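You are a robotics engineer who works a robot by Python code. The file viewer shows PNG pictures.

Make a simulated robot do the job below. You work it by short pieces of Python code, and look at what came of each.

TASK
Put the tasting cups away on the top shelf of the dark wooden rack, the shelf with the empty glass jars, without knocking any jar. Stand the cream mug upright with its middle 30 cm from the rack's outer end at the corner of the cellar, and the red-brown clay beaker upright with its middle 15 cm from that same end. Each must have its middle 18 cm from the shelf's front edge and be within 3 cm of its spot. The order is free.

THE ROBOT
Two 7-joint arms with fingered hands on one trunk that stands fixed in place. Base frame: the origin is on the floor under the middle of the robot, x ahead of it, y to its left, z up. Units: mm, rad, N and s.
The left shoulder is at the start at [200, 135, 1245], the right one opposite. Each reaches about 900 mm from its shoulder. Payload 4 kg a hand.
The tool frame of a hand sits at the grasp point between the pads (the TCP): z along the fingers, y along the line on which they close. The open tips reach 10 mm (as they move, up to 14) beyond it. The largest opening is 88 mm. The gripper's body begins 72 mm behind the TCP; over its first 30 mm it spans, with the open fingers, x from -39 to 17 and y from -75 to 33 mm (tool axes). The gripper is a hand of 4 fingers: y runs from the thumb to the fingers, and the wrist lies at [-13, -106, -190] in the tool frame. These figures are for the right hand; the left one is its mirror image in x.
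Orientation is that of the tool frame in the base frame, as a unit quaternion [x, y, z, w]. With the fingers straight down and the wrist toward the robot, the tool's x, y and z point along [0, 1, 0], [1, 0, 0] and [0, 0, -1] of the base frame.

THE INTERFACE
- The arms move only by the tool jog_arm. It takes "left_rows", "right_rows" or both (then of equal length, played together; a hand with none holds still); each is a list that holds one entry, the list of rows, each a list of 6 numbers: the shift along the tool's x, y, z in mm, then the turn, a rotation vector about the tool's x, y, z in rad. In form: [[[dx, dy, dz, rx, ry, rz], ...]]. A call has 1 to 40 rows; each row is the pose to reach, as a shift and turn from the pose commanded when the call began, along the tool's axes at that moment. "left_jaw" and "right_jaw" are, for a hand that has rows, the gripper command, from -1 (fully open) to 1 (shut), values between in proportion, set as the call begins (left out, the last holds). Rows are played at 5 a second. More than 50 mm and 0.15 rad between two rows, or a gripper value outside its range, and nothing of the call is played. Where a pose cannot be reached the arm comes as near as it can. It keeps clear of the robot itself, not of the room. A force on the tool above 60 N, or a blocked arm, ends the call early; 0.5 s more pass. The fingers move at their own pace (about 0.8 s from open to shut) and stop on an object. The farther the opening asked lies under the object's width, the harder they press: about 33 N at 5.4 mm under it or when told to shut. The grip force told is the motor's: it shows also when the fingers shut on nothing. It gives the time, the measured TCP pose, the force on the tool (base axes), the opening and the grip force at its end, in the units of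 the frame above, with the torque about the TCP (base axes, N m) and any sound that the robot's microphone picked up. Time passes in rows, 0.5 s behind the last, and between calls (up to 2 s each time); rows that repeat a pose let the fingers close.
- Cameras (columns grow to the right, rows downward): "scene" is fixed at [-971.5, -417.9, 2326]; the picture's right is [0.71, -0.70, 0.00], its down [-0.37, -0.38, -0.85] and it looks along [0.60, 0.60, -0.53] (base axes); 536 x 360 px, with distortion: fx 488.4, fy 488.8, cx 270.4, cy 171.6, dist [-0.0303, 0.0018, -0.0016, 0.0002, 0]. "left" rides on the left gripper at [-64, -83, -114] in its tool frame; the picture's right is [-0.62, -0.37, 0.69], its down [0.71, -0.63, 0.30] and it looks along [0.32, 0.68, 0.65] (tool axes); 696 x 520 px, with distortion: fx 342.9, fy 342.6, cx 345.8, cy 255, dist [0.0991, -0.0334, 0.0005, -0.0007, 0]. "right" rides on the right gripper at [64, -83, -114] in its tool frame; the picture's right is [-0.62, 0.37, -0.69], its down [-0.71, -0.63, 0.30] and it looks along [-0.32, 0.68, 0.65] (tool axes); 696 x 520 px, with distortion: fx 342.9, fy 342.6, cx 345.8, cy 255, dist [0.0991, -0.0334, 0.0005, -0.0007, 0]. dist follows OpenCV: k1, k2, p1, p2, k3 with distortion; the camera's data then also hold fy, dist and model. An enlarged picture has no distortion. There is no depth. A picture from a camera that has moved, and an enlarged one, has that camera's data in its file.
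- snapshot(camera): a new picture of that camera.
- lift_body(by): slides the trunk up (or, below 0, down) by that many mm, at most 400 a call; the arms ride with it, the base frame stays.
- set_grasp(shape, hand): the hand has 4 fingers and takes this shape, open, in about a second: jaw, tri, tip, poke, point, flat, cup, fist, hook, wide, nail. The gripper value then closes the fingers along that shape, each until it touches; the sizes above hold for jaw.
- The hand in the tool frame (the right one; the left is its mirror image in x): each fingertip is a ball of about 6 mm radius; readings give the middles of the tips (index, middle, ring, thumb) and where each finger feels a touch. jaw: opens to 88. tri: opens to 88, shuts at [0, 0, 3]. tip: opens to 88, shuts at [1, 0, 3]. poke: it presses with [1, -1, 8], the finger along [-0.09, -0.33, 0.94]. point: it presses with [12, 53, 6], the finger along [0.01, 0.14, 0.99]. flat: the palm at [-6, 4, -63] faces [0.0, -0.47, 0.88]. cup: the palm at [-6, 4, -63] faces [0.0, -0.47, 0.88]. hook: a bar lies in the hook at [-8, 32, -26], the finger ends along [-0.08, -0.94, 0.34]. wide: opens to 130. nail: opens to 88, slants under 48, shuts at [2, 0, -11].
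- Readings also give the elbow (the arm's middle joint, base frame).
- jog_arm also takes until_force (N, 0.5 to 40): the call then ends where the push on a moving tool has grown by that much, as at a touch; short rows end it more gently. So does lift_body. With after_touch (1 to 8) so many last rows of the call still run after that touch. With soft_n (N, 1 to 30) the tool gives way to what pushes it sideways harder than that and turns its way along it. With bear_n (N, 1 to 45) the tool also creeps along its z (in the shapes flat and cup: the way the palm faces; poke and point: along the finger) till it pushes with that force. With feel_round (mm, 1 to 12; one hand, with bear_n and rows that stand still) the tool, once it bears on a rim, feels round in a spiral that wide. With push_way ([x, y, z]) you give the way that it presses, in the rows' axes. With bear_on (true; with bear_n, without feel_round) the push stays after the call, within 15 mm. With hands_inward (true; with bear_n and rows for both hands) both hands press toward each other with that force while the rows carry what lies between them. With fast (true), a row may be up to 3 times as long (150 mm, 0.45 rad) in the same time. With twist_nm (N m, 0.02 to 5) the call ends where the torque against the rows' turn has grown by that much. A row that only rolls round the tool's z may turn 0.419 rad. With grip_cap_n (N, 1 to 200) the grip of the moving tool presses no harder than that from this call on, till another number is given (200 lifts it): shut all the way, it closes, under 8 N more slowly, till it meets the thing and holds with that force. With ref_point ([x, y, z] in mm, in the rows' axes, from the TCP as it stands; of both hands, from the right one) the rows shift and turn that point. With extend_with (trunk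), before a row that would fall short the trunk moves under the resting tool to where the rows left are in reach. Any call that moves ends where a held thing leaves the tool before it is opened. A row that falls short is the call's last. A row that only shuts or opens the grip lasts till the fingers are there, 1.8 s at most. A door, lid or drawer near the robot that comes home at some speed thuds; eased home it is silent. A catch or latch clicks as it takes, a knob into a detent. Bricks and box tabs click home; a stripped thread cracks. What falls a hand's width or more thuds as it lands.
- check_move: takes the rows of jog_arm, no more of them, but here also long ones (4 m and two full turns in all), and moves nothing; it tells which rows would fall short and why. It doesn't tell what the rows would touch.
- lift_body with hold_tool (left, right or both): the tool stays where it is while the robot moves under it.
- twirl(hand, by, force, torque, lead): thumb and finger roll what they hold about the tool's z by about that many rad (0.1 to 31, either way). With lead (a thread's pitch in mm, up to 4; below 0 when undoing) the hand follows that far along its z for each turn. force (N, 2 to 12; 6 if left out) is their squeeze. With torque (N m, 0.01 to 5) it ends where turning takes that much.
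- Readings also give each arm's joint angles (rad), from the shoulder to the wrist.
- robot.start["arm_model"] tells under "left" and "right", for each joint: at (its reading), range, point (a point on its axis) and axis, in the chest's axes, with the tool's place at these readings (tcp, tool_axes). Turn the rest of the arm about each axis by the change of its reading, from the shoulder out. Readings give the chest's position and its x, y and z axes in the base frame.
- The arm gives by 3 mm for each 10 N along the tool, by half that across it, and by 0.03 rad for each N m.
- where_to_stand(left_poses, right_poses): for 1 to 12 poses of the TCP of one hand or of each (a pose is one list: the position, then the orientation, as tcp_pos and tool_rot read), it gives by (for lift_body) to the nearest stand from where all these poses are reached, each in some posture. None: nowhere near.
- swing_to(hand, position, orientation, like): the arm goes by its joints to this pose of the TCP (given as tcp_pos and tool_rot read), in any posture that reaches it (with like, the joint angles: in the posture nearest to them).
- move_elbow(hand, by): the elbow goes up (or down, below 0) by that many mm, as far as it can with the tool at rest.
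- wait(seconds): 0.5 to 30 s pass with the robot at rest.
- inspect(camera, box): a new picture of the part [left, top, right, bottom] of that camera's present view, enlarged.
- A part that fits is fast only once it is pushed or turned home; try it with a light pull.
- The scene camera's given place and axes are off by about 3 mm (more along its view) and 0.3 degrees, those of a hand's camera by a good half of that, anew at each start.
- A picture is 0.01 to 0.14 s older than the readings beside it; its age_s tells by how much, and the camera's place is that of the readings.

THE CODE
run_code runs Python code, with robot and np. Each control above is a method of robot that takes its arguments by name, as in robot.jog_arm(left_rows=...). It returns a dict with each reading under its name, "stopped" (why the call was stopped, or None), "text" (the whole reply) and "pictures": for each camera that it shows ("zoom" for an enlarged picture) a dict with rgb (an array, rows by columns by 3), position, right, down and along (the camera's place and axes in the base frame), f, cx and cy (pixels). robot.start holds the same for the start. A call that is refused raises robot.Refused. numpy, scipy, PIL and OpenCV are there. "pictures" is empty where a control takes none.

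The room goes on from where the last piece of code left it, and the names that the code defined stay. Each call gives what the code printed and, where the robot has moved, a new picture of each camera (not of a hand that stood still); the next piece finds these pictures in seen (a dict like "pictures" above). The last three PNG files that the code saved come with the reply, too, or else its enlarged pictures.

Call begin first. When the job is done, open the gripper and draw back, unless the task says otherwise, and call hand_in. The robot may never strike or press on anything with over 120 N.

Request:
begin()

```text
The code runs in /workdir/runs/start0.
t: 0.0
left_tcp_pos: [293.4, 355.0, 1594.9]
left_tool_rot: [0.707, 0.707, 0.0, 0.0]
left_wrist_force: [0.8, 0.2, -0.2]
left_wrist_torque: [0.01, 0.03, -0.01]
left_gripper_width: 87.6
left_finger_force: 0.1
left_shape: jaw
left_fingertips: [[-5.1, 48.5, 2.1], [8.9, 49.9, 3.2], [22.8, 49.9, 0.2], [-0.4, -50.0, 1.5]]
left_joint angles: [-0.072, -0.518, -0.768, 1.292, 0.058, 1.728, -0.695]
left_elbow: [44.7, 172.1, 1571.4]
right_tcp_pos: [459.6, 50.0, 1666.0]
right_tool_rot: [0.707, 0.707, 0.0, -0.001]
right_wrist_force: [-1.0, 0.4, -0.2]
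right_wrist_torque: [-0.02, 0.01, 0.04]
right_gripper_width: 87.6
right_finger_force: 0.2
right_shape: jaw
right_fingertips: [[5.1, 48.4, 2.4], [-9.5, 49.6, 2.8], [-23.3, 50.3, 0.4], [-0.2, -49.9, 1.5]]
right_joint angles: [-0.48, -0.031, 0.34, 0.827, -0.464, 1.841, 0.581]
right_elbow: [214.7, -109.3, 1608.0]
trunk travel left (down, up): [-700.0, 70.0]
chest position: [201.2, 1.6, 1243.7]
chest axes: [[1.0, -0.0004, -0.0008], [0.0004, 1.0, -0.0003], [0.0008, 0.0003, 1.0]]
at 0 s; pictures: scene, right, left
```

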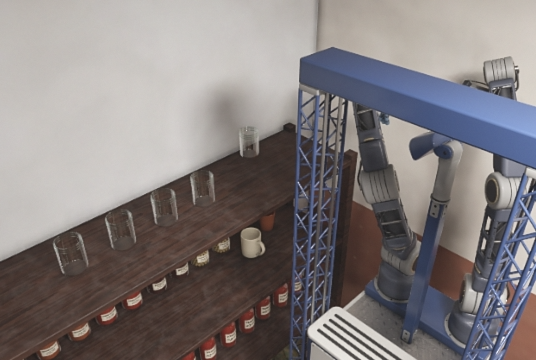

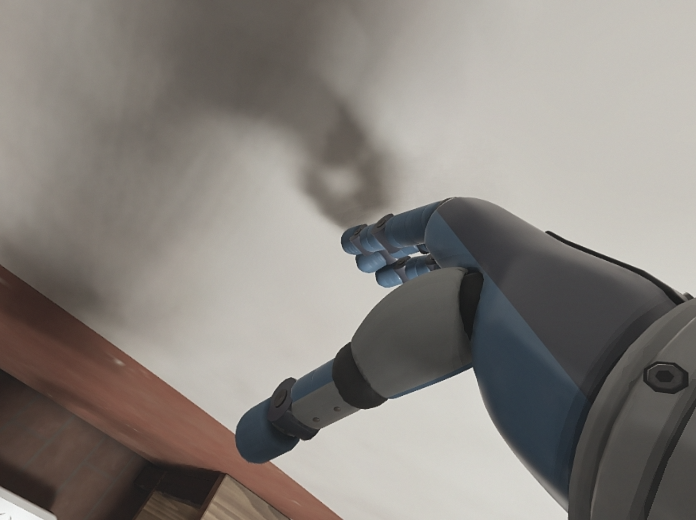

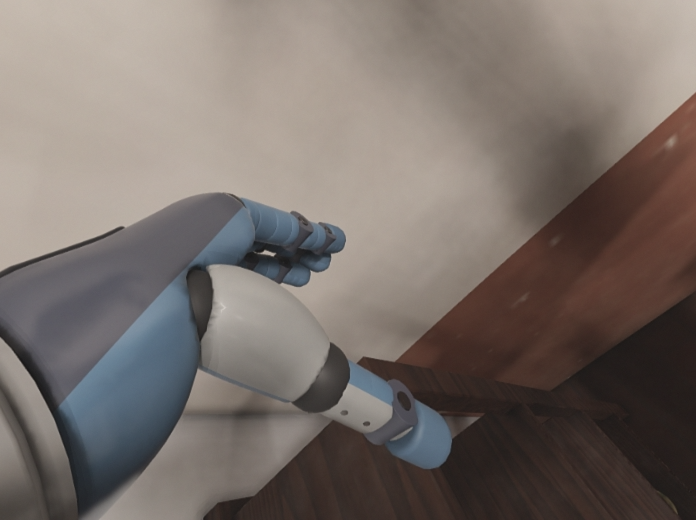

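```python
import json
for k,v in robot.start.items():
    if k=='pictures':
        for c,p in v.items():
            print(c,{kk:(vv if kk!='rgb' else vv.shape) for kk,vv in p.items()})
    elif k!='text': print(k,v)
r=robot.inspect(camera='scene',box=[200,100,380,280])
r=robot.inspect(camera='scene',box=[0,100,270,360])
r=robot.inspect(camera='scene',box=[225,190,305,270])
```

```text
stopped None
t 0.0
left_tcp_pos [293.4, 355.0, 1594.9]
left_tool_rot [0.707, 0.707, 0.0, 0.0]
left_wrist_force [0.8, 0.2, -0.2]
left_wrist_torque [0.01, 0.03, -0.01]
left_gripper_width 87.6
left_finger_force 0.1
left_shape jaw
left_fingertips [[-5.1, 48.5, 2.1], [8.9, 49.9, 3.2], [22.8, 49.9, 0.2], [-0.4, -50.0, 1.5]]
left_joint angles [-0.072, -0.518, -0.768, 1.292, 0.058, 1.728, -0.695]
left_elbow [44.7, 172.1, 1571.4]
right_tcp_pos [459.6, 50.0, 1666.0]
right_tool_rot [0.707, 0.707, 0.0, -0.001]
right_wrist_force [-1.0, 0.4, -0.2]
right_wrist_torque [-0.02, 0.01, 0.04]
right_gripper_width 87.6
right_finger_force 0.2
right_shape jaw
right_fingertips [[5.1, 48.4, 2.4], [-9.5, 49.6, 2.8], [-23.3, 50.3, 0.4], [-0.2, -49.9, 1.5]]
right_joint angles [-0.48, -0.031, 0.34, 0.827, -0.464, 1.841, 0.581]
right_elbow [214.7, -109.3, 1608.0]
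trunk travel left (down, up) [-700.0, 70.0]
chest position [201.2, 1.6, 1243.7]
chest axes [[1.0, -0.0004, -0.0008], [0.0004, 1.0, -0.0003], [0.0008, 0.0003, 1.0]]
scene {'position': array([-971.5, -417.9, 2326. ]), 'right': array([ 0.711 , -0.7032,  0.    ]), 'down': array([-0.3734, -0.3776, -0.8474]), 'along': array([ 0.5958,  0.6025, -0.531 ]), 'f': 488.4, 'cx': 270.4, 'cy': 171.6, 'fy': 488.8, 'dist': array([-0.0303,  0.0018, -0.0016,  0.0002,  0.    ]), 'model': 'radial', 'age_s': 0.029, 'rgb': (360, 536, 3)}
right {'position': array([ 374.7,  115.2, 1779.7]), 'right': array([ 0.3677, -0.6194,  0.6936]), 'down': array([-0.63  , -0.7145, -0.3042]), 'along': array([ 0.6841, -0.3252, -0.6529]), 'f': 342.9, 'cx': 345.8, 'cy': 255.0, 'fy': 342.6, 'dist': array([ 0.0991, -0.0334,  0.0005, -0.0007,  0.    ]), 'model': 'radial', 'age_s': 0.037, 'rgb': (520, 696, 3)}
left {'position': array([ 209.7,  292.2, 1709.3]), 'right': array([-0.3699, -0.6196, -0.6923]), 'down': array([-0.6293,  0.7153, -0.3039]), 'along': array([ 0.6835,  0.3231, -0.6545]), 'f': 342.9, 'cx': 345.8, 'cy': 255.0, 'fy': 342.6, 'dist': array([ 0.0991, -0.0334,  0.0005, -0.0007,  0.    ]), 'model': 'radial', 'age_s': 0.047, 'rgb': (520, 696, 3)}
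arm_model {'left': {'at': [-0.07226, -0.51819, -0.7676, 1.29172, 0.05725, 1.72823, -0.69499], 'range': [[-2.16421, 2.16421], [-1.46608, 2.05949], [-2.56563, 2.56563], [0.03491, 2.56563], [-2.86234, 2.86234], [-2.00713, 2.00713], [-3.00197, 3.00197]], 'point': [[-0.8, 134.7, -149.5], [-0.9, 134.7, 0.5], [-54.4, 138.5, 94.3], [-154.3, 171.4, 326.6], [-126.5, 230.8, 413.5], [-15.4, 368.1, 540.0], [26.7, 368.1, 484.2]], 'axis': [[-0.0008, -0.0003, 1.0], [0.0722, 0.9974, 0.0003], [0.4947, -0.0355, -0.8683], [-0.5495, 0.7613, -0.3442], [-0.511, -0.6322, -0.5825], [-0.5107, 0.7683, -0.3858], [-0.6027, 0.0, 0.7979]], 'slides': [False, False, False, False, False, False, False], 'tcp': [90.7, 355.6, 350.4], 'tool_axes': [[0.0003, 1.0, 0.0002], [1.0, -0.0003, 0.0011], [0.0011, 0.0002, -1.0]]}, 'right': {'at': [-0.47997, -0.03159, 0.34069, 0.82798, -0.46443, 1.84115, 0.58102], 'range': [[-2.16421, 2.16421], [-1.46608, 2.05949], [-2.56563, 2.56563], [0.03491, 2.56563], [-2.86234, 2.86234], [-2.00713, 2.00713], [-3.00197, 3.00197]], 'point': [[-0.8, -135.3, -149.6], [-0.9, -135.3, 0.4], [-4.1, -136.9, 108.5], [13.9, -113.6, 361.7], [45.4, -78.3, 459.7], [150.2, 36.6, 611.5], [192.4, 36.6, 555.6]], 'axis': [[0.0008, 0.0003, -1.0], [-0.4617, 0.887, -0.0001], [-0.0288, -0.0149, 0.9995], [-0.7314, 0.6819, -0.0109], [0.4823, 0.5286, 0.6985], [-0.438, 0.8361, -0.3303], [0.6023, 0.0002, -0.7983]], 'slides': [False, False, False, False, False, False, False], 'tcp': [256.2, 49.3, 421.7], 'tool_axes': [[0.0002, 1.0, 0.0004], [1.0, -0.0002, 0.0006], [0.0006, 0.0004, -1.0]]}}
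at 0 s; pictures: 002_zoom.png, 003_zoom.png, 004_zoom.png
```

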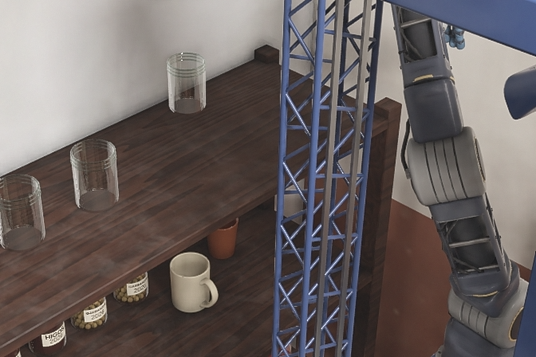

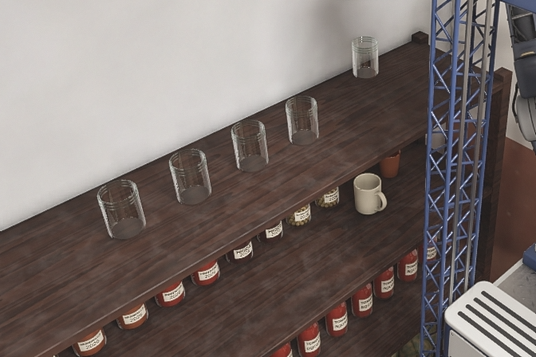

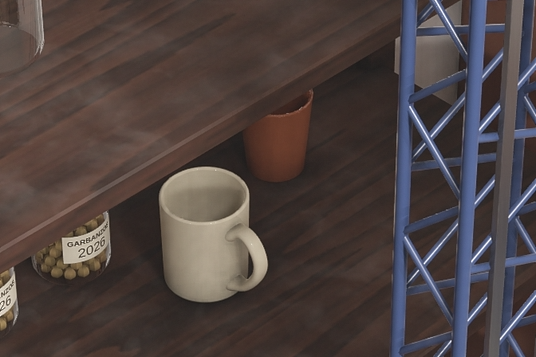

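```python
import cv2
from PIL import Image
from scipy.spatial.transform import Rotation as Rot
np.set_printoptions(precision=3,suppress=True)
def ray(p,u,v):
    K=np.array([[p['f'],0,p['cx']],[0,p.get('fy',p['f']),p['cy']],[0,0,1.]])
    d=np.array(p.get('dist',np.zeros(5)),float) if p.get('dist') is not None else np.zeros(5)
    x,y=cv2.undistortPoints(np.array([[[u,v]]],float),K,d)[0,0]
    D=x*np.array(p['right'])+y*np.array(p['down'])+np.array(p['along'])
    return np.array(p['position'],float),D/np.linalg.norm(D)
def hit(p,u,v,val,ax=2):
    o,d=ray(p,u,v); return o+d*(val-o[ax])/d[ax]
def proj(p,X):
    X=np.atleast_2d(np.array(X,float))-np.array(p['position'])
    c=np.stack([X@np.array(p['right']),X@np.array(p['down']),X@np.array(p['along'])],1)
    K=np.array([[p['f'],0,p['cx']],[0,p.get('fy',p['f']),p['cy']],[0,0,1.]])
    d=np.array(p.get('dist',np.zeros(5)),float) if p.get('dist') is not None else np.zeros(5)
    return cv2.projectPoints(c,np.zeros(3),np.zeros(3),K,d)[0][:,0]
def tri(*rays):
    A=np.zeros((3,3));b=np.zeros(3)
    for o,d in rays:
        M=np.eye(3)-np.outer(d,d);A+=M;b+=M@o
    X=np.linalg.solve(A,b)
    return X,[float(np.linalg.norm(np.cross(X-o,d))) for o,d in rays]
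S0=robot.start['pictures']['scene']
Image.fromarray(S0['rgb']).resize((1608,1080),Image.LANCZOS).save('s0.png')
Image.fromarray(robot.start['pictures']['left']['rgb']).resize((1392,1040),Image.LANCZOS).save('l0.png')
for z in [1200,1300,1400,1500]:
    print(z,[hit(S0,*uv,z) for uv in [(289,126),(349,153),(0,262),(249,157),(252,255)]])
r=robot.inspect(camera='scene',box=[270,30,536,360])
Image.fromarray(r['pictures']['zoom']['rgb']).save('z.png')
print({k:v for k,v in r['pictures']['zoom'].items() if k!='rgb'})
```

```text
1200 [array([ 667.082, 1104.179, 1200.   ]), array([ 664.083,  719.056, 1200.   ]), array([-763.242, 1092.369, 1200.   ]), array([ 310.599, 1017.374, 1200.   ]), array([-129.892,  522.587, 1200.   ])]
1300 [array([ 521.56 ,  969.003, 1300.   ]), array([ 518.827,  618.083, 1300.   ]), array([-781.738,  958.242, 1300.   ]), array([ 196.736,  889.908, 1300.   ]), array([-204.635,  439.063, 1300.   ])]
1400 [array([ 376.037,  833.827, 1400.   ]), array([ 373.571,  517.11 , 1400.   ]), array([-800.233,  824.115, 1400.   ]), array([  82.872,  762.441, 1400.   ]), array([-279.378,  355.538, 1400.   ])]
1500 [array([ 230.515,  698.652, 1500.   ]), array([ 228.315,  416.137, 1500.   ]), array([-818.728,  689.989, 1500.   ]), array([ -30.991,  634.974, 1500.   ]), array([-354.121,  272.014, 1500.   ])]
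{'position': array([-971.5, -417.9, 2326. ]), 'right': array([ 0.711, -0.703,  0.   ]), 'down': array([-0.373, -0.378, -0.847]), 'along': array([ 0.596,  0.603, -0.531]), 'f': 522.5, 'cx': 224.9, 'cy': 152.5, 'age_s': 0.029}
at 0 s; pictures: s0.png, l0.png, z.png
```

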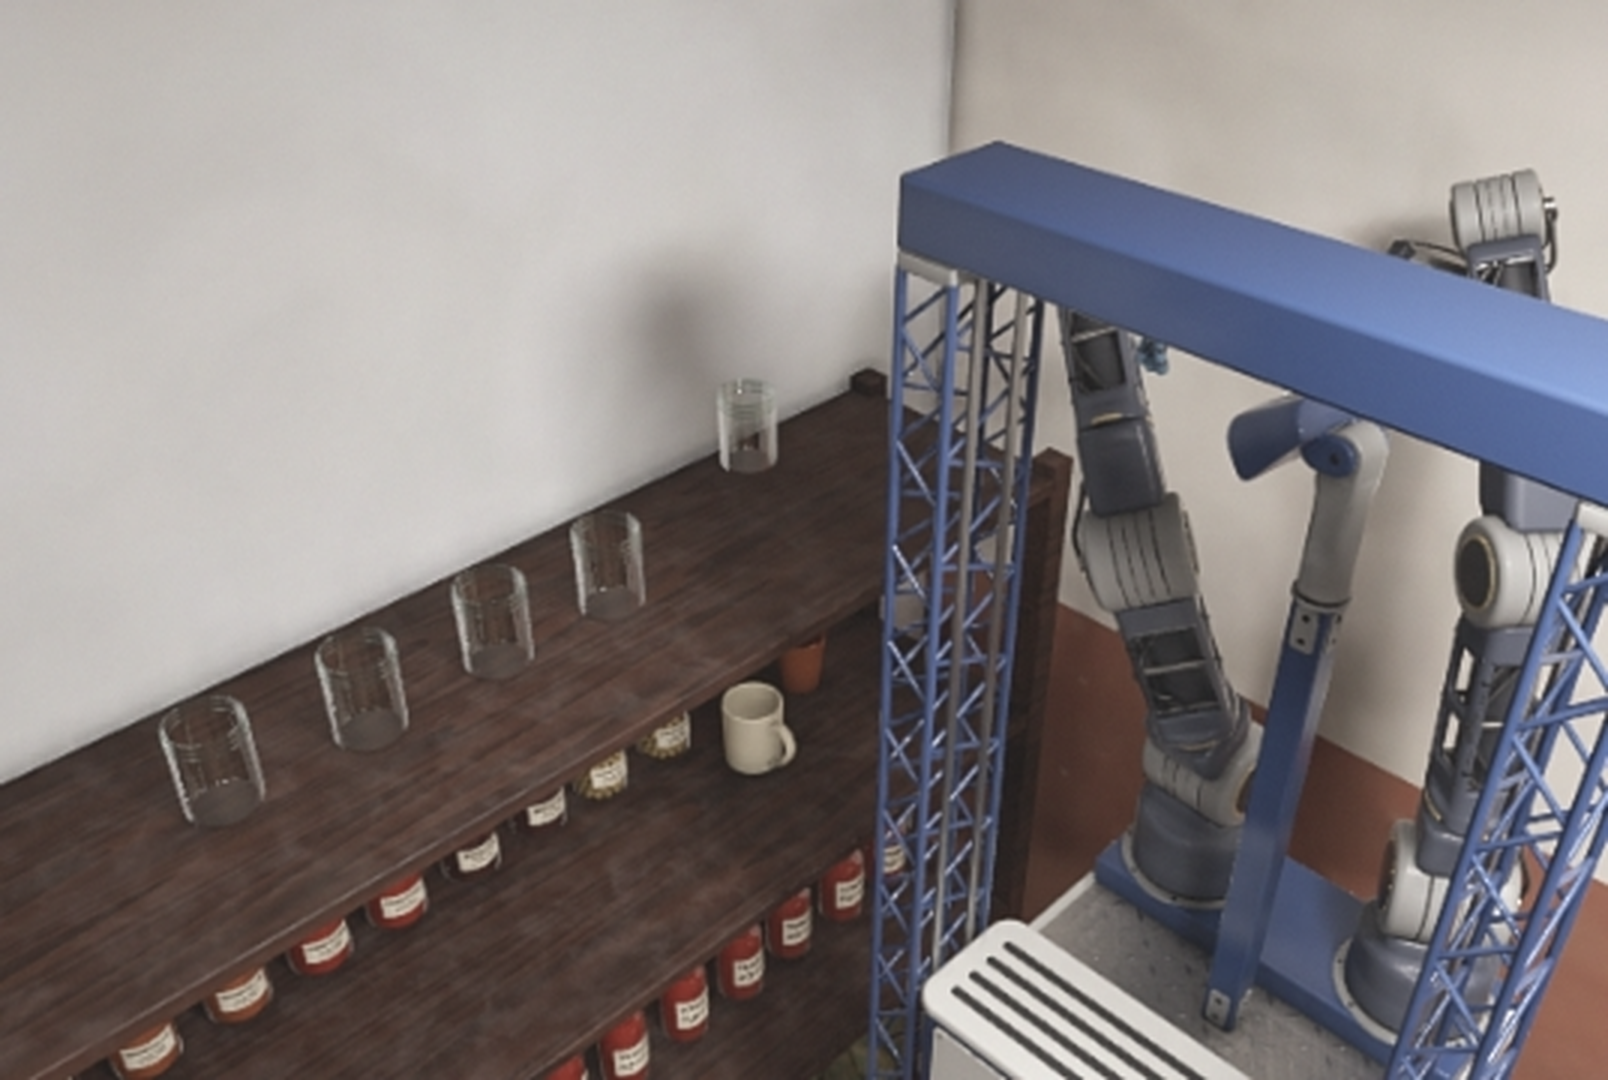

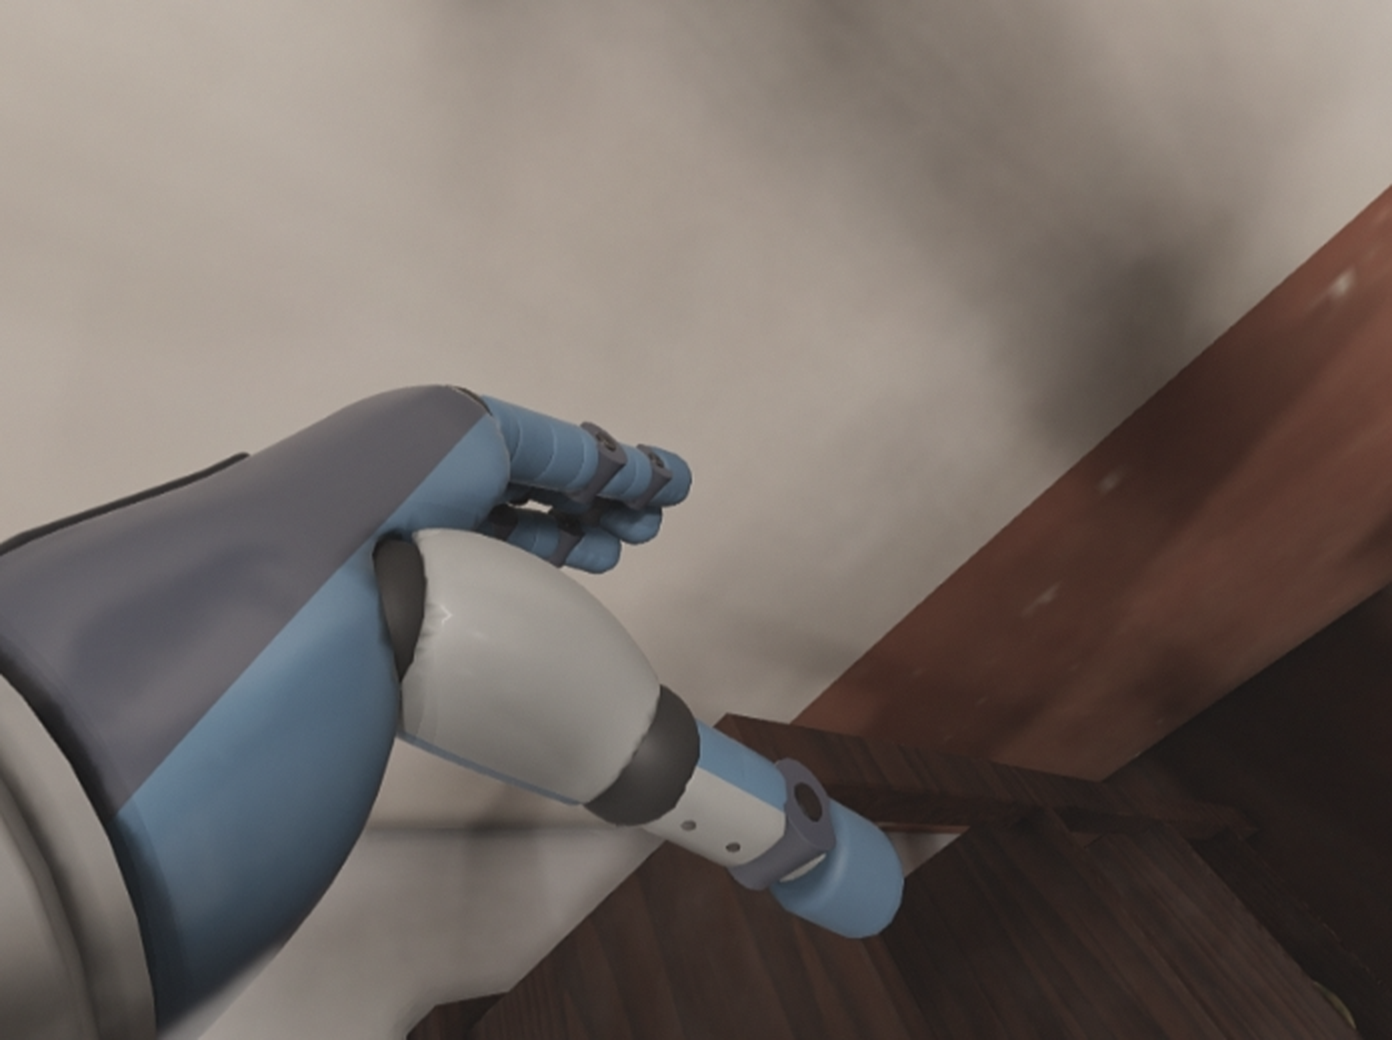

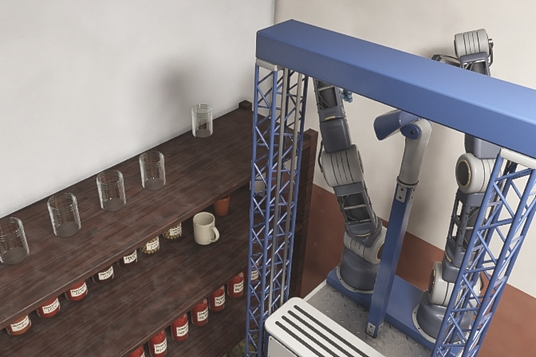

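```python
L0=robot.start['pictures']['left']
print(tri(ray(S0,1073/3,458/3),ray(L0,727/2,714/2)))
print(tri(ray(S0,868/3,368/3),ray(L0,435/2,1005/2)))
print(tri(ray(S0,885/3,374/3),ray(L0,435/2,1005/2)))
for z in [1250,1300,1350,1400]:
    print(z,[hit(S0,u/3,v/3,z) for u,v in [(0,783),(850,392),(0,1060),(880,580),(747,458),(612,603),(225,808)]])
print(proj(S0,[[200,135,1245],[200,-135,1245],[45,172,1571],[293,355,1595]])*3)
r=robot.inspect(camera='left',box=[180,330,696,520])
r=robot.inspect(camera='scene',box=[270,105,370,205])
r=robot.inspect(camera='scene',box=[270,180,370,280])
```

```text
(array([ 399.909,  493.98 , 1399.243]), [1.7963038871475767, 1.7963038871477326])
(array([ 424.03 ,  873.897, 1374.105]), [9.684468036805862, 9.684468036805834])
(array([ 406.895,  827.158, 1394.352]), [3.084095259088243, 3.0840952590881905])
1250 [array([-770.751, 1030.201, 1250.   ]), array([ 539.155, 1021.667, 1250.   ]), array([-902.128,  662.55 , 1250.   ]), array([ 187.546,  627.797, 1250.   ]), array([ 279.289,  981.549, 1250.   ]), array([ -90.521,  830.768, 1250.   ]), array([-612.71 ,  823.336, 1250.   ])]
1300 [array([-780.079,  962.91 , 1300.   ]), array([ 468.957,  954.773, 1300.   ]), array([-905.352,  612.344, 1300.   ]), array([ 133.687,  579.205, 1300.   ]), array([ 221.167,  916.519, 1300.   ]), array([-131.459,  772.745, 1300.   ]), array([-629.383,  765.657, 1300.   ])]
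1350 [array([-789.408,  895.62 , 1350.   ]), array([ 398.759,  887.878, 1350.   ]), array([-908.575,  562.137, 1350.   ]), array([  79.828,  530.614, 1350.   ]), array([ 163.044,  851.489, 1350.   ]), array([-172.397,  714.721, 1350.   ]), array([-646.055,  707.979, 1350.   ])]
1400 [array([-798.736,  828.329, 1400.   ]), array([ 328.562,  820.984, 1400.   ]), array([-911.799,  511.93 , 1400.   ]), array([  25.969,  482.022, 1400.   ]), array([ 104.922,  786.459, 1400.   ]), array([-213.334,  656.698, 1400.   ]), array([-662.727,  650.301, 1400.   ])]
[[1215.201  760.179]
 [1449.876  888.973]
 [1141.954  554.969]
 [1134.918  382.948]]
at 0 s; pictures: 006_zoom.png, 007_zoom.png, 008_zoom.png
```

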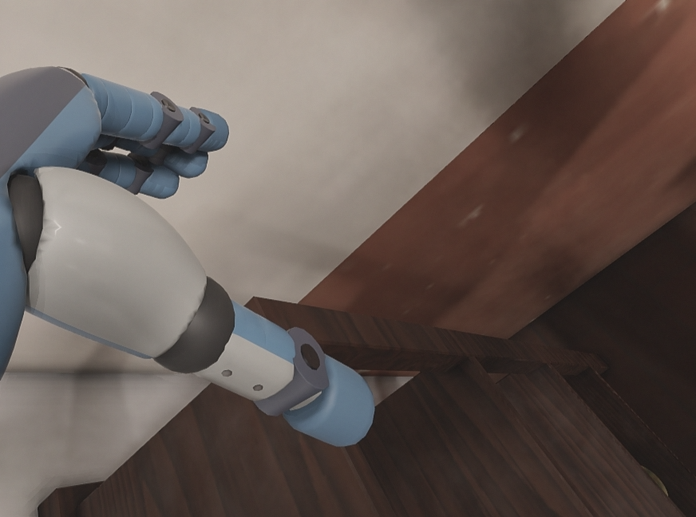

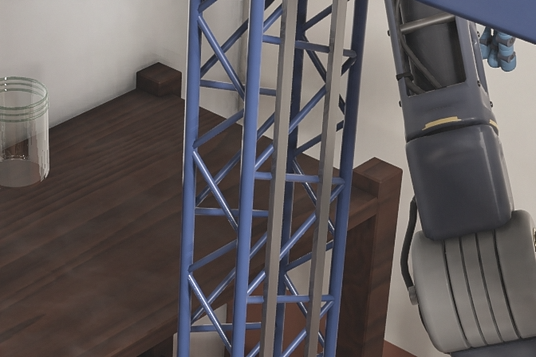

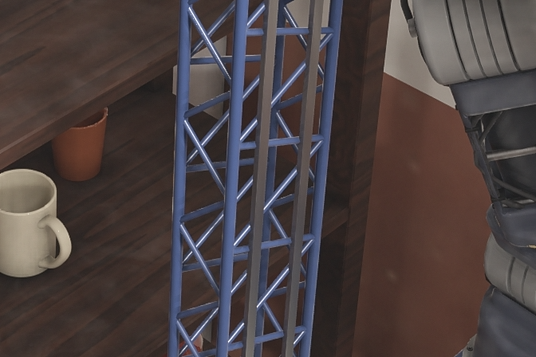

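```python
print('corner',[hit(S0,952/3,100/3,y,1) for y in (860,880,900)])
print('floor line',hit(L0,1391/2,185/2,0),hit(L0,792/2,722/2,0),hit(L0,1391/2,572/2,0),hit(L0,1103/2,780/2,0))
for z in (1000,1050,1100): print(z,hit(S0,757/3,755/3,z),hit(S0,802/3,682/3,z))
AM=robot.start['arm_model']
ST=dict(robot.start)
def upd(r):
    for k,v in r.items():
        if k not in('pictures','text'): ST[k]=v
    return r
def pose(h='left'):
    return np.array(ST[h+'_tcp_pos'],float),Rot.from_quat(ST[h+'_tool_rot'])
def fk(q,h='left',chest=None):
    m=AM[h]; chest=np.array(ST['chest position'] if chest is None else chest)
    R=np.eye(3);t=np.zeros(3);pts=[];axs=[]
    for i in range(7):
        p=R@np.array(m['point'][i])+t; a=R@np.array(m['axis'][i]);a/=np.linalg.norm(a)
        pts.append(p+chest);axs.append(a)
        Ri=Rot.from_rotvec(a*(q[i]-m['at'][i])).as_matrix()
        R=Ri@R; t=Ri@(t-p)+p
    return R@np.array(m['tcp'])+t+chest, R@np.array(m['tool_axes']).T, np.array(pts),np.array(axs)
def side(yaw=0,pitch=0,roll=0):
    # fingers along +y, index on top; yaw (deg) about base z; pitch>0 fingers down; roll about tool z
    R0=Rot.from_matrix(np.array([[0,0,-1],[-1,0,0],[0,1,0]],float).T)
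    return Rot.from_euler('z',yaw,degrees=True)*Rot.from_euler('x',-pitch,degrees=True)*R0*Rot.from_euler('z',roll,degrees=True)
def mkrows(P,R,h='left',step=30,astep=0.1,p0=None,R0=None):
    if p0 is None: p0,R0=pose(h)
    d=R0.inv().apply(np.array(P,float)-p0); w=(R0.inv()*R).as_rotvec()
    n=int(max(1,np.ceil(np.linalg.norm(d)/step),np.ceil(np.linalg.norm(w)/astep)))
    return [[float(x) for x in np.r_[d*k/n,w*k/n]] for k in range(1,n+1)]
def show(r,h='left'):
    print('t',r.get('t'),'stopped',r.get('stopped'))
    for k in('tcp_pos','tool_rot','wrist_force','wrist_torque','gripper_width','finger_force','joint angles','elbow'):
        print(' ',k,r.get(h+'_'+k),end=';')
    print(' chest',r.get('chest position'))
def go(P,R=None,h='left',step=30,astep=0.1,quiet=False,**kw):
    if R is None: R=pose(h)[1]
    rows=mkrows(P,R,h,step,astep)
    assert len(rows)<=40,len(rows)
    r=upd(robot.jog_arm(**{h+'_rows':[rows]},**kw))
    if not quiet: show(r,h)
    return r
def chk(P,R,h='left'):
    r=robot.check_move(**{h+'_rows':[mkrows(P,R,h,40,0.12)]}); print(r['text']); return r
print(fk(ST['left_joint angles'])[0],fk(ST['left_joint angles'])[2])
print(side().as_matrix())
r=chk([250,400,1600],side(0,20))
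```

```text
corner [array([ 561.721,  860.   , 1746.558]), array([ 585.717,  880.   , 1737.489]), array([ 609.713,  900.   , 1728.42 ])]
floor line [1091.943 -558.257    0.   ] [1091.506 1203.905    0.   ] [558.721  23.344   0.   ] [547.912 637.573   0.   ]
1000 [  34.207  703.391 1000.   ] [ 187.622  773.143 1000.   ]
1050 [  -3.716  661.11  1050.   ] [ 143.915  728.232 1050.   ]
1100 [ -41.638  618.829 1100.   ] [ 100.207  683.321 1100.   ]
[ 291.979  357.213 1594.032] [[ 200.4    136.3   1094.2  ]
 [ 200.3    136.3   1244.2  ]
 [ 146.817  140.085 1338.01 ]
 [  46.944  172.967 1570.324]
 [  74.75   232.411 1657.193]
 [ 185.832  369.81  1783.6  ]
 [ 227.946  369.783 1727.81 ]]
[[ 0. -1.  0.]
 [ 0.  0.  1.]
 [-1.  0.  0.]]
left hand would fall short: row 4, 5, 6, 7, 8, 9, 10, 11, 12, 13, 14, 15, 16, 17, 18, 19, 20, 21, 22, 23, 24, 25, 26, 27 (row 4: joint 6 at its end (1 is at the shoulder); short by 2.0 mm and 0.105 rad; another posture of the arm reaches the last pose; with extend_with the robot looks for a place from which the rows are in reach)
left fingertips at the last pose, as now bent (base frame): [[199.0, 405.0, 1604.0], [198.0, 401.0, 1590.0], [198.0, 393.0, 1578.0], [298.0, 402.0, 1600.0]]
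at 0 s; pictures: scene
```

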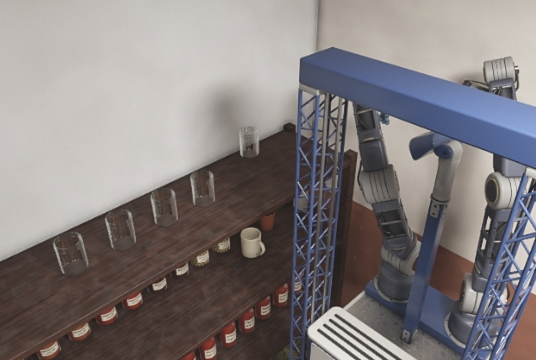

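```python
from scipy.optimize import least_squares
def ik(P,R,q0,h='left',chest=None,w=0.02):
    rg=np.array(AM[h]['range']); Rm=R.as_matrix(); P=np.array(P,float); q0=np.array(q0,float)
    def f(q):
        p,M,_,_=fk(q,h,chest)
        return np.r_[(p-P)/100,Rot.from_matrix(M@Rm.T).as_rotvec()*3,w*(q-q0)]
    s=least_squares(f,np.clip(q0,rg[:,0]+.03,rg[:,1]-.03),bounds=(rg[:,0]+.02,rg[:,1]-.02),max_nfev=60)
    return s.x,np.linalg.norm(s.fun[:6])
rng=np.random.default_rng(0)
def sols(P,R,chest=None,n=14,h='left'):
    rg=np.array(AM[h]['range']);out=[]
    for i in range(n):
        q,e=ik(P,R,rng.uniform(rg[:,0],rg[:,1])*0.8,h,chest,0.005)
        if e<0.01:
            pts=fk(q,h,chest)[2]; out.append((q,pts[3],pts[5]))
    out.sort(key=lambda a:a[0][0])
    for q,e,w in out: print('  ',q.round(2),'elb',e.round(),'wr',w.round())
    return out
import time;t=time.time()
print('view');_=sols([250,420,1600],side(0,20))
print('mug');_=sols([-20,640,1120],side(0,15),[201,2,950])
print('beaker');_=sols([120,700,1120],side(-20,15),[201,2,950])
print('placeB');_=sols([250,680,1420],side(-20,15),[201,2,1244])
print(time.time()-t)
```

```text
view
   [ 0.   -0.5  -0.29  1.93 -1.46  1.99  2.91] elb [  57.  147. 1577.] wr [ 356.  237. 1653.]
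   [ 0.5  -0.46 -0.04  1.93  1.82 -1.73 -0.28] elb [  86.   76. 1583.] wr [ 356.  237. 1653.]
   [ 1.03 -0.49  0.24  1.93  1.97 -1.47 -0.37] elb [ 137.   14. 1579.] wr [ 356.  237. 1653.]
   [ 1.25 -0.52  0.34  1.93  2.05 -1.37 -0.42] elb [ 164.   -9. 1574.] wr [ 356.  237. 1653.]
   [ 1.38 -0.54  0.39  1.93  2.11 -1.3  -0.46] elb [ 183.  -21. 1570.] wr [ 356.  237. 1653.]
   [ 1.4  -0.55  0.4   1.93 -1.02  1.29  2.68] elb [ 187.  -23. 1569.] wr [ 356.  237. 1653.]
mug
   [-1.8  -0.05  2.55  2.13  0.67 -0.47  0.89] elb [ 191.  190. 1309.] wr [  86.  454. 1157.]
   [-0.28 -1.45 -0.99  2.13  0.61 -1.71 -0.55] elb [-133.  265. 1015.] wr [  86.  454. 1157.]
   [-0.27 -1.43 -1.    2.13 -2.52  1.7   2.61] elb [-133.  261. 1021.] wr [  86.  454. 1157.]
   [-0.08 -1.06 -1.22  2.13  0.82 -1.4  -0.19] elb [-105.  195. 1137.] wr [  86.  454. 1157.]
   [-0.03 -0.95 -1.27  2.13  0.86 -1.3  -0.1 ] elb [ -85.  181. 1169.] wr [  86.  454. 1157.]
   [ 0.11 -0.36 -1.57  2.13 -2.24  0.78 -2.77] elb [  68.  160. 1287.] wr [  86.  454. 1157.]
   [ 0.65  0.74 -1.77  2.13  2.42  0.51 -0.38] elb [ 367.  310. 1221.] wr [  86.  454. 1157.]
   [ 0.66  0.17 -1.36  2.13  0.46 -0.39  1.19] elb [ 232.  207. 1304.] wr [  86.  454. 1157.]
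   [ 1.17  0.06 -0.78  2.13  0.65 -0.46  0.92] elb [ 195.  192. 1309.] wr [  86.  454. 1157.]
   [ 1.85  0.05 -0.07  2.13 -2.44  0.49 -2.3 ] elb [ 183.  187. 1309.] wr [  86.  454. 1157.]
beaker
   [-2.14 -0.12  2.39  2.08  0.32 -0.39  1.23] elb [ 217.  209. 1305.] wr [ 156.  489. 1157.]
   [-2.14 -0.12  2.39  2.08  0.32 -0.39  1.23] elb [ 217.  209. 1305.] wr [ 156.  489. 1157.]
   [-0.89 -0.11 -2.55  2.08  0.55 -0.46  0.89] elb [ 172.  204. 1305.] wr [ 156.  489. 1157.]
   [-0.22 -0.42 -1.65  2.08  0.82 -0.7   0.36] elb [  62.  206. 1278.] wr [ 156.  489. 1157.]
   [ 0.58  0.24 -1.26  2.08  0.01 -0.37  1.63] elb [ 261.  219. 1298.] wr [ 156.  489. 1157.]
   [ 0.64  0.2  -1.17  2.08  0.1  -0.37  1.52] elb [ 249.  216. 1301.] wr [ 156.  489. 1157.]
   [ 0.94  0.13 -0.81  2.08 -2.84  0.39 -1.89] elb [ 220.  210. 1305.] wr [ 156.  489. 1157.]
   [ 0.94  0.13 -0.81  2.08 -2.84  0.39 -1.89] elb [ 220.  210. 1305.] wr [ 156.  489. 1157.]
   [ 1.52  0.09 -0.18  2.08  0.43 -0.42  1.06] elb [ 196.  206. 1306.] wr [ 156.  489. 1157.]
   [ 1.78  0.09  0.09  2.08  0.47 -0.43  1.  ] elb [ 188.  205. 1306.] wr [ 156.  489. 1157.]
placeB
   [-0.8  -1.29 -1.09  2.1   0.66 -1.82 -0.36] elb [ -15.  404. 1362.] wr [ 286.  469. 1457.]
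   [-0.67 -0.14 -1.9   2.1   1.09 -0.77  0.46] elb [ 172.  203. 1599.] wr [ 286.  469. 1457.]
   [ 0.02  0.51 -1.64  2.1   0.38 -0.22  1.58] elb [ 373.  177. 1560.] wr [ 286.  469. 1457.]
   [ 0.02  0.53 -1.65  2.1  -2.84  0.21 -1.47] elb [ 378.  177. 1557.] wr [ 286.  469. 1457.]
   [ 0.03  0.58 -1.68  2.1   0.06 -0.2   1.94] elb [ 393.  179. 1548.] wr [ 286.  469. 1457.]
   [ 0.03  0.6  -1.69  2.1  -0.03 -0.2   2.05] elb [ 398.  180. 1545.] wr [ 286.  469. 1457.]
   [ 0.04  0.25 -1.44  2.1   0.95 -0.41  0.84] elb [ 293.  177. 1592.] wr [ 286.  469. 1457.]
   [ 0.05  0.68 -1.73  2.1  -0.4  -0.22  2.47] elb [ 420.  185. 1529.] wr [ 286.  469. 1457.]
   [ 0.83  0.06 -0.51  2.1   1.07 -0.61  0.59] elb [ 223.  188. 1602.] wr [ 286.  469. 1457.]
   [ 0.85  0.06 -0.49  2.1   1.07 -0.61  0.59] elb [ 222.  189. 1602.] wr [ 286.  469. 1457.]
   [ 1.09  0.05 -0.24  2.1   1.07 -0.63  0.57] elb [ 218.  190. 1602.] wr [ 286.  469. 1457.]
   [ 1.54  0.05  0.23  2.1   1.08 -0.65  0.55] elb [ 210.  192. 1602.] wr [ 286.  469. 1457.]
5.853607654571533
at 0 s; pictures: none, as the robot has not moved
```

```python
q0=np.array(ST['left_joint angles'])
def path(q0,q1,n=8,chest=None):
    for s in np.linspace(0,1,n+1):
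        p,M,pts,_=fk(q0+(q1-q0)*s,'left',chest)
        print('   ',round(s,2),'tcp',p.round(),'wr',pts[5].round(),'elb',pts[3].round())
for P,R in [([150,520,1580],side(0,20)),([200,520,1600],side(-10,25))]:
    q,e=ik(P,R,[-0.1,-0.4,-1.0,1.9,1.0,-0.9,0.0]); print(P,q,e); path(q0,q)
print(robot.where_to_stand(left_poses=[[-20,640,1120]+list(side(0,15).as_quat()),[250,680,1420]+list(side(-20,15).as_quat())])['text'])
```

```text
[150, 520, 1580] [ 0.152 -0.598 -0.582  1.961  1.53  -1.591 -0.337] 0.00020686961781277255
    0.0 tcp [ 292.  357. 1594.] wr [ 186.  370. 1784.] elb [  47.  173. 1570.]
    0.12 tcp [ 367.  374. 1632.] wr [ 197.  369. 1768.] elb [  43.  168. 1569.]
    0.25 tcp [ 414.  395. 1687.] wr [ 208.  367. 1751.] elb [  40.  163. 1568.]
    0.38 tcp [ 426.  429. 1740.] wr [ 218.  365. 1733.] elb [  36.  158. 1566.]
    0.5 tcp [ 403.  476. 1772.] wr [ 227.  361. 1714.] elb [  33.  153. 1565.]
    0.62 tcp [ 354.  524. 1768.] wr [ 236.  357. 1695.] elb [  30.  147. 1564.]
    0.75 tcp [ 287.  558. 1727.] wr [ 243.  351. 1675.] elb [  27.  141. 1562.]
    0.88 tcp [ 216.  560. 1657.] wr [ 250.  345. 1654.] elb [  24.  136. 1561.]
    1.0 tcp [ 150.  520. 1580.] wr [ 256.  337. 1633.] elb [  22.  129. 1559.]
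[200, 520, 1600] [ 0.033 -0.584 -0.56   1.843  1.616 -1.586 -0.511] 0.00022877272647084024
    0.0 tcp [ 292.  357. 1594.] wr [ 186.  370. 1784.] elb [  47.  173. 1570.]
    0.12 tcp [ 371.  370. 1638.] wr [ 199.  368. 1771.] elb [  44.  170. 1569.]
    0.25 tcp [ 420.  386. 1700.] wr [ 211.  364. 1758.] elb [  42.  168. 1568.]
    0.38 tcp [ 433.  415. 1761.] wr [ 223.  360. 1745.] elb [  39.  165. 1567.]
    0.5 tcp [ 414.  459. 1798.] wr [ 235.  355. 1731.] elb [  37.  162. 1566.]
    0.62 tcp [ 371.  508. 1797.] wr [ 246.  349. 1716.] elb [  34.  159. 1565.]
    0.75 tcp [ 315.  545. 1755.] wr [ 256.  343. 1701.] elb [  32.  156. 1564.]
    0.88 tcp [ 256.  553. 1682.] wr [ 265.  335. 1685.] elb [  29.  153. 1563.]
    1.0 tcp [ 200.  520. 1600.] wr [ 274.  327. 1669.] elb [  27.  150. 1562.]
by: 0.0
at 0 s; pictures: scene
```

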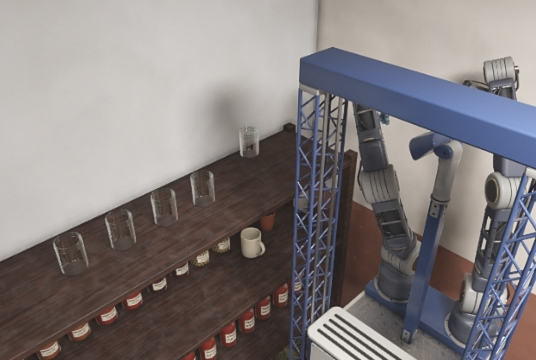

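```python
def swingq(q,h='left'):
    p,M,_,_=fk(q,h)
    r=upd(robot.swing_to(hand=h,position=[float(x) for x in p],orientation=[float(x) for x in Rot.from_matrix(M).as_quat()],like=[float(x) for x in q]))
    show(r,h);return r
q1,e=ik([150,520,1580],side(0,20),[-0.1,-0.4,-1.0,1.9,1.0,-0.9,0.0])
for s in (0.3,0.7,1.0):
    r=swingq(q0+(q1-q0)*s)
    if r['stopped']:break
print(r['text'])
```

```text
t 2.7 stopped None
  tcp_pos [423.0, 406.7, 1708.9];  tool_rot [0.515, 0.739, 0.293, 0.32];  wrist_force [0.0, -0.8, 0.3];  wrist_torque [0.01, 0.0, -0.04];  gripper_width 87.4;  finger_force 0.0;  joint angles [-0.033, -0.555, -0.717, 1.492, 0.466, 0.73, -0.571];  elbow [35.8, 165.3, 1565.9]; chest [201.3, 1.7, 1243.7]
Traceback (most recent call last):
  File "code7", line 7, in <module>
    r=swingq(q0+(q1-q0)*s)
  File "code7", line 3, in swingq
    r=upd(robot.swing_to(hand=h,position=[float(x) for x in p],orientation=[float(x) for x in Rot.from_matrix(M).as_quat()],like=[float(x) for x in q]))
          ~~~~~~~~~~~~~~^^^^^^^^^^^^^^^^^^^^^^^^^^^^^^^^^^^^^^^^^^^^^^^^^^^^^^^^^^^^^^^^^^^^^^^^^^^^^^^^^^^^^^^^^^^^^^^^^^^^^^^^^^^^^^^^^^^^^^^^^^^^^^^
Refused: it found no way there; nothing moved
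at 3 s; pictures: scene, left
```

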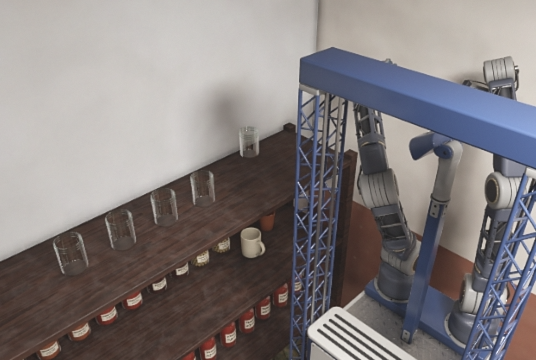

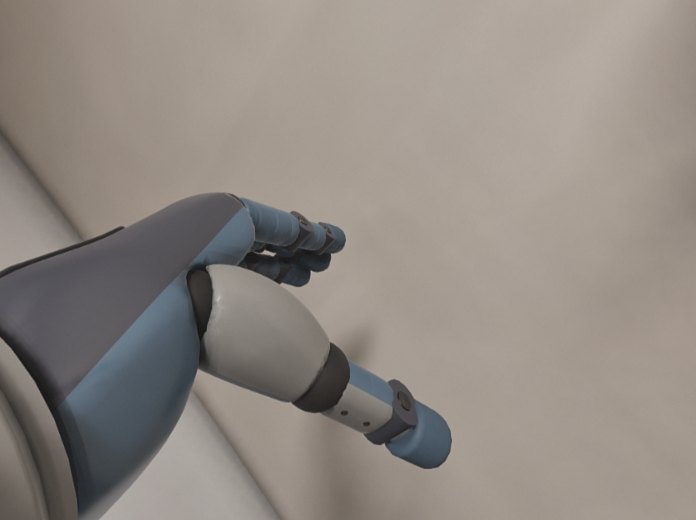

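```python
qa=np.array(ST['left_joint angles'])
q1,e=ik([150,560,1560],side(0,20),[0.1,-0.3,-1.0,1.9,1.3,-1.2,0.0]);print(q1,e)
path(qa,q1)
for s in (0.35,):
    try: r=swingq(qa+(q1-qa)*s)
    except robot.Refused as ex: print(ex)
```

```text
[ 0.167 -0.506 -0.718  1.95   1.528 -1.433 -0.272] 0.00012639605372207464
    0.0 tcp [ 422.  407. 1708.] wr [ 211.  368. 1743.] elb [  35.  166. 1565.]
    0.12 tcp [ 427.  437. 1737.] wr [ 220.  370. 1729.] elb [  36.  162. 1566.]
    0.25 tcp [ 415.  474. 1755.] wr [ 228.  372. 1714.] elb [  37.  158. 1567.]
    0.38 tcp [ 389.  514. 1758.] wr [ 235.  374. 1698.] elb [  39.  154. 1568.]
    0.5 tcp [ 352.  552. 1744.] wr [ 241.  375. 1682.] elb [  41.  150. 1569.]
    0.62 tcp [ 305.  580. 1713.] wr [ 246.  376. 1666.] elb [  42.  146. 1570.]
    0.75 tcp [ 252.  594. 1668.] wr [ 250.  377. 1648.] elb [  44.  142. 1571.]
    0.88 tcp [ 199.  588. 1614.] wr [ 253.  378. 1631.] elb [  46.  139. 1572.]
    1.0 tcp [ 150.  560. 1560.] wr [ 256.  377. 1613.] elb [  48.  135. 1573.]
t 4.4 stopped None
  tcp_pos [395.7, 507.2, 1757.8];  tool_rot [0.173, 0.741, 0.384, 0.522];  wrist_force [-0.3, 0.0, 0.0];  wrist_torque [0.04, 0.03, 0.0];  gripper_width 87.4;  finger_force 0.0;  joint angles [0.04, -0.539, -0.719, 1.653, 0.752, -0.028, -0.38];  elbow [38.4, 153.0, 1569.4]; chest [201.2, 1.7, 1243.7]
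at 4 s; pictures: scene, left
```

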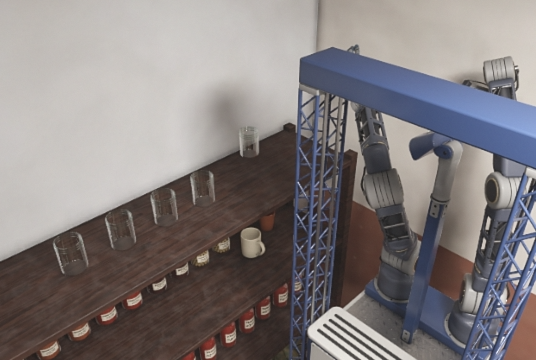

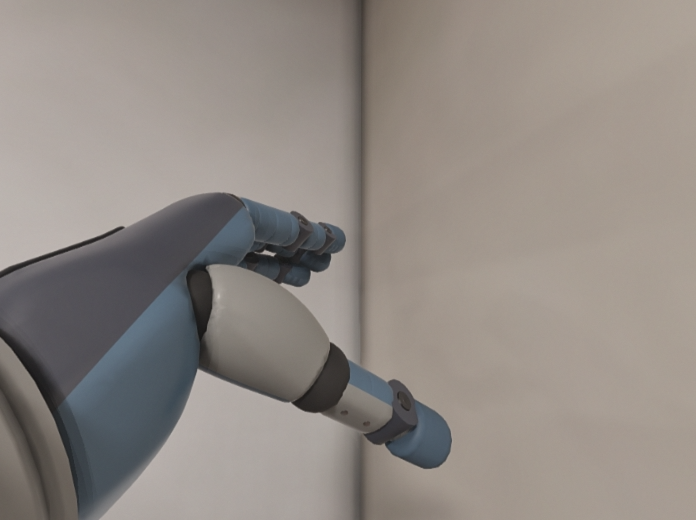

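```python
VIEWS={}
for s in (0.55,0.78,1.0):
    try:
        r=swingq(qa+(q1-qa)*s)
        VIEWS['a%d'%(s*100)]=robot.snapshot(camera='left')['pictures']['left']
    except robot.Refused as ex: print(s,ex);break
Image.fromarray(VIEWS['a78']['rgb']).save('a78.png')
```

```text
t 5.6 stopped None
  tcp_pos [332.9, 565.0, 1732.7];  tool_rot [-0.064, 0.717, 0.403, 0.565];  wrist_force [-1.0, -0.3, 0.6];  wrist_torque [-0.01, 0.0, 0.01];  gripper_width 87.4;  finger_force 0.0;  joint angles [0.138, -0.504, -0.705, 1.745, 1.038, -0.422, -0.36];  elbow [47.7, 136.9, 1576.5]; chest [201.3, 1.7, 1244.1]
t 6.9 stopped None
  tcp_pos [239.2, 594.4, 1656.5];  tool_rot [-0.341, 0.661, 0.408, 0.529];  wrist_force [-0.1, 0.6, -0.3];  wrist_torque [0.0, 0.0, -0.03];  gripper_width 87.4;  finger_force 0.1;  joint angles [0.168, -0.501, -0.707, 1.847, 1.309, -0.922, -0.333];  elbow [50.0, 133.6, 1573.4]; chest [201.3, 1.7, 1243.3]
t 8.3 stopped None
  tcp_pos [149.6, 560.5, 1558.4];  tool_rot [0.58, -0.578, -0.406, -0.405];  wrist_force [-0.1, -0.8, -0.2];  wrist_torque [-0.02, 0.02, 0.01];  gripper_width 87.4;  finger_force 0.1;  joint angles [0.197, -0.492, -0.712, 1.951, 1.539, -1.408, -0.267];  elbow [49.6, 132.0, 1576.6]; chest [201.3, 1.7, 1243.9]
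at 8 s; pictures: scene, left, a78.png
```

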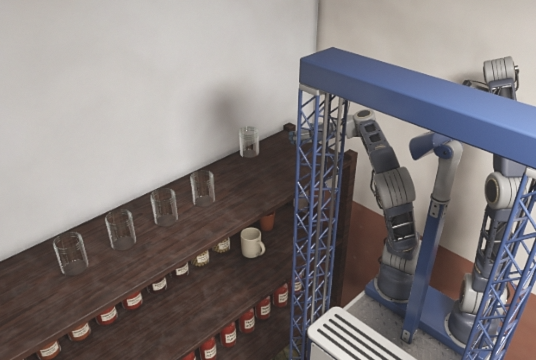

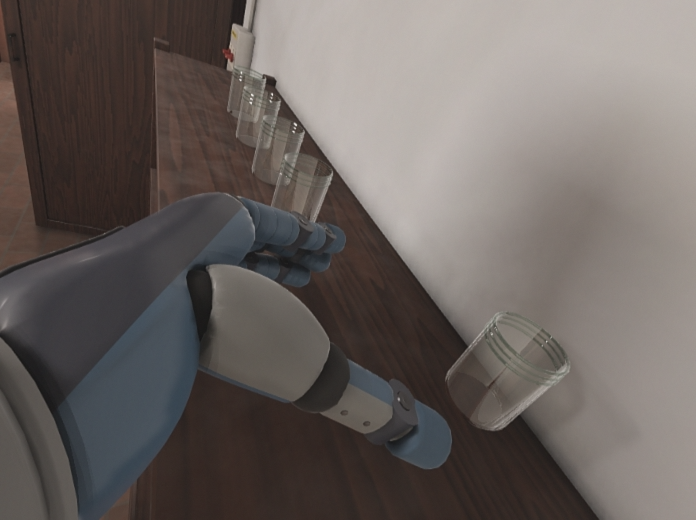

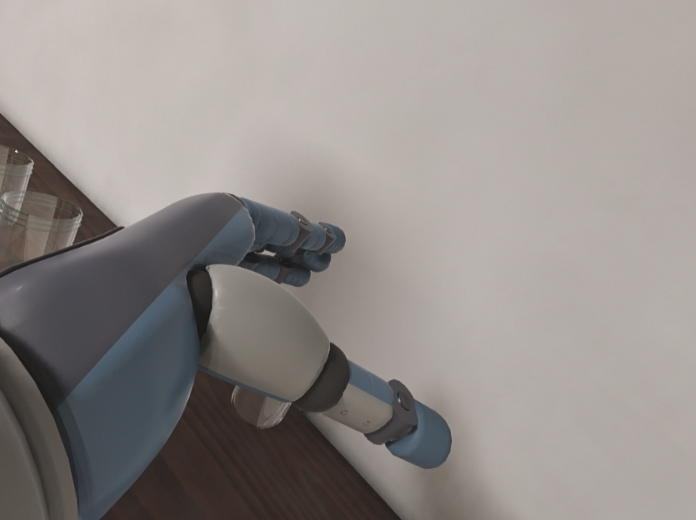

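```python
VIEWS['a100']=seen['left']
A=VIEWS['a100']
print({k:v for k,v in A.items() if k!='rgb'})
print('jar top',tri(ray(A,531,345),ray(S0,747/3,388/3)))
print('jar2 top',tri(ray(A,308,167),ray(S0,605/3,524/3)))
print('jar5 top',tri(ray(A,249,73),ray(S0,204/3,717/3)))
p,R=pose()
CAM={k:R.inv().apply(np.array(A[k])-(p if k=='position' else 0)) for k in('position','right','down','along')}
print(CAM)
def camat(P,R):
    c={k:R.apply(CAM[k])+(np.array(P) if k=='position' else 0) for k in CAM}
    c.update({k:A[k] for k in('f','fy','cx','cy','dist')});return c
pts=[[400,494,1400],[400,860,1400],[360,500,1370],[100,500,1370],[250,680,1370],[100,680,1370],[140,825,1370]]
for P,R in [([280,560,1600],side(-45,35)),([300,540,1600],side(-60,40)),([280,520,1620],side(-50,50,-20)),([300,560,1600],side(-60,30,-30))]:
    q,e=ik(P,R,ST['left_joint angles']);print(P,q,e,fk(q)[2][[3,5]].round());print(proj(camat(P,R),pts).round().tolist())
```

```text
{'position': array([ 232.6,  474.8, 1659.2]), 'right': array([0.365, 0.865, 0.345]), 'down': array([ 0.63 ,  0.043, -0.775]), 'along': array([-0.685,  0.5  , -0.53 ]), 'f': 342.9, 'cx': 345.8, 'cy': 255.0, 'fy': 342.6, 'dist': array([ 0.099, -0.033,  0.001, -0.001,  0.   ]), 'model': 'radial', 'age_s': 0.03}
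jar top (array([ 122.184,  799.81 , 1481.961]), [5.855940487501801, 5.8559404875021475])
jar2 top (array([-200.155,  671.279, 1483.134]), [5.80878241985959, 5.808782419859766])
jar5 top (array([-651.728,  669.632, 1483.919]), [4.200808385287133, 4.200808385287449])
{'position': array([ -65.306,  -82.778, -115.226]), 'right': array([-0.619, -0.368,  0.694]), 'down': array([ 0.715, -0.63 ,  0.303]), 'along': array([0.326, 0.684, 0.653])}
[280, 560, 1600] [-0.228 -0.666 -0.721  1.67   1.814 -1.276 -1.053] 0.0002772671280732359 [[  10.  206. 1545.]
 [ 240.  370. 1699.]]
[[473.0, 718.0], [505.0, 294.0], [397.0, 663.0], [98.0, 471.0], [349.0, 366.0], [238.0, 317.0], [320.0, 261.0]]
[300, 540, 1600] [-0.366 -0.765 -0.687  1.617  1.887 -1.335 -1.311] 0.00034281533672785665 [[  -5.  240. 1524.]
 [ 220.  372. 1712.]]
[[488.0, 584.0], [446.0, 241.0], [420.0, 566.0], [97.0, 506.0], [324.0, 340.0], [203.0, 324.0], [272.0, 251.0]]
[280, 520, 1620] [-0.408 -0.49  -0.831  1.277  2.063 -1.734 -1.17 ] 0.0005376211856977419 [[  76.  220. 1574.]
 [ 268.  374. 1781.]]
[[487.0, 524.0], [596.0, 209.0], [438.0, 481.0], [234.0, 339.0], [415.0, 278.0], [319.0, 232.0], [392.0, 176.0]]
[300, 560, 1600] [-0.456 -0.71  -0.797  1.464  2.018 -1.457 -0.895] 0.00034101039530634066 [[  18.  255. 1534.]
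 [ 225.  404. 1731.]]
[[353.0, 517.0], [476.0, 218.0], [310.0, 476.0], [65.0, 321.0], [313.0, 264.0], [205.0, 194.0], [300.0, 144.0]]
at 8 s; pictures: none, as the robot has not moved
```

```python
_=chk([290,540,1600],side(-52,38,-10))
r=go([290,540,1600],side(-52,38,-10))
VIEWS['b']=robot.snapshot(camera='left')['pictures']['left']
```

```text
every row is in reach
left fingertips at the last pose, as now bent (base frame): [[260.0, 577.0, 1597.0], [254.0, 572.0, 1586.0], [247.0, 563.0, 1576.0], [325.0, 504.0, 1607.0]]
t 10.5 stopped None
  tcp_pos [288.8, 539.4, 1602.6];  tool_rot [-0.364, 0.823, 0.107, 0.424];  wrist_force [0.2, 0.1, -0.5];  wrist_torque [0.04, 0.02, 0.04];  gripper_width 87.4;  finger_force 0.0;  joint angles [-0.209, -0.62, -0.71, 1.576, 2.007, -1.342, -1.115];  elbow [22.0, 194.4, 1554.2]; chest [201.3, 1.8, 1243.3]
at 10 s; pictures: scene, left
```

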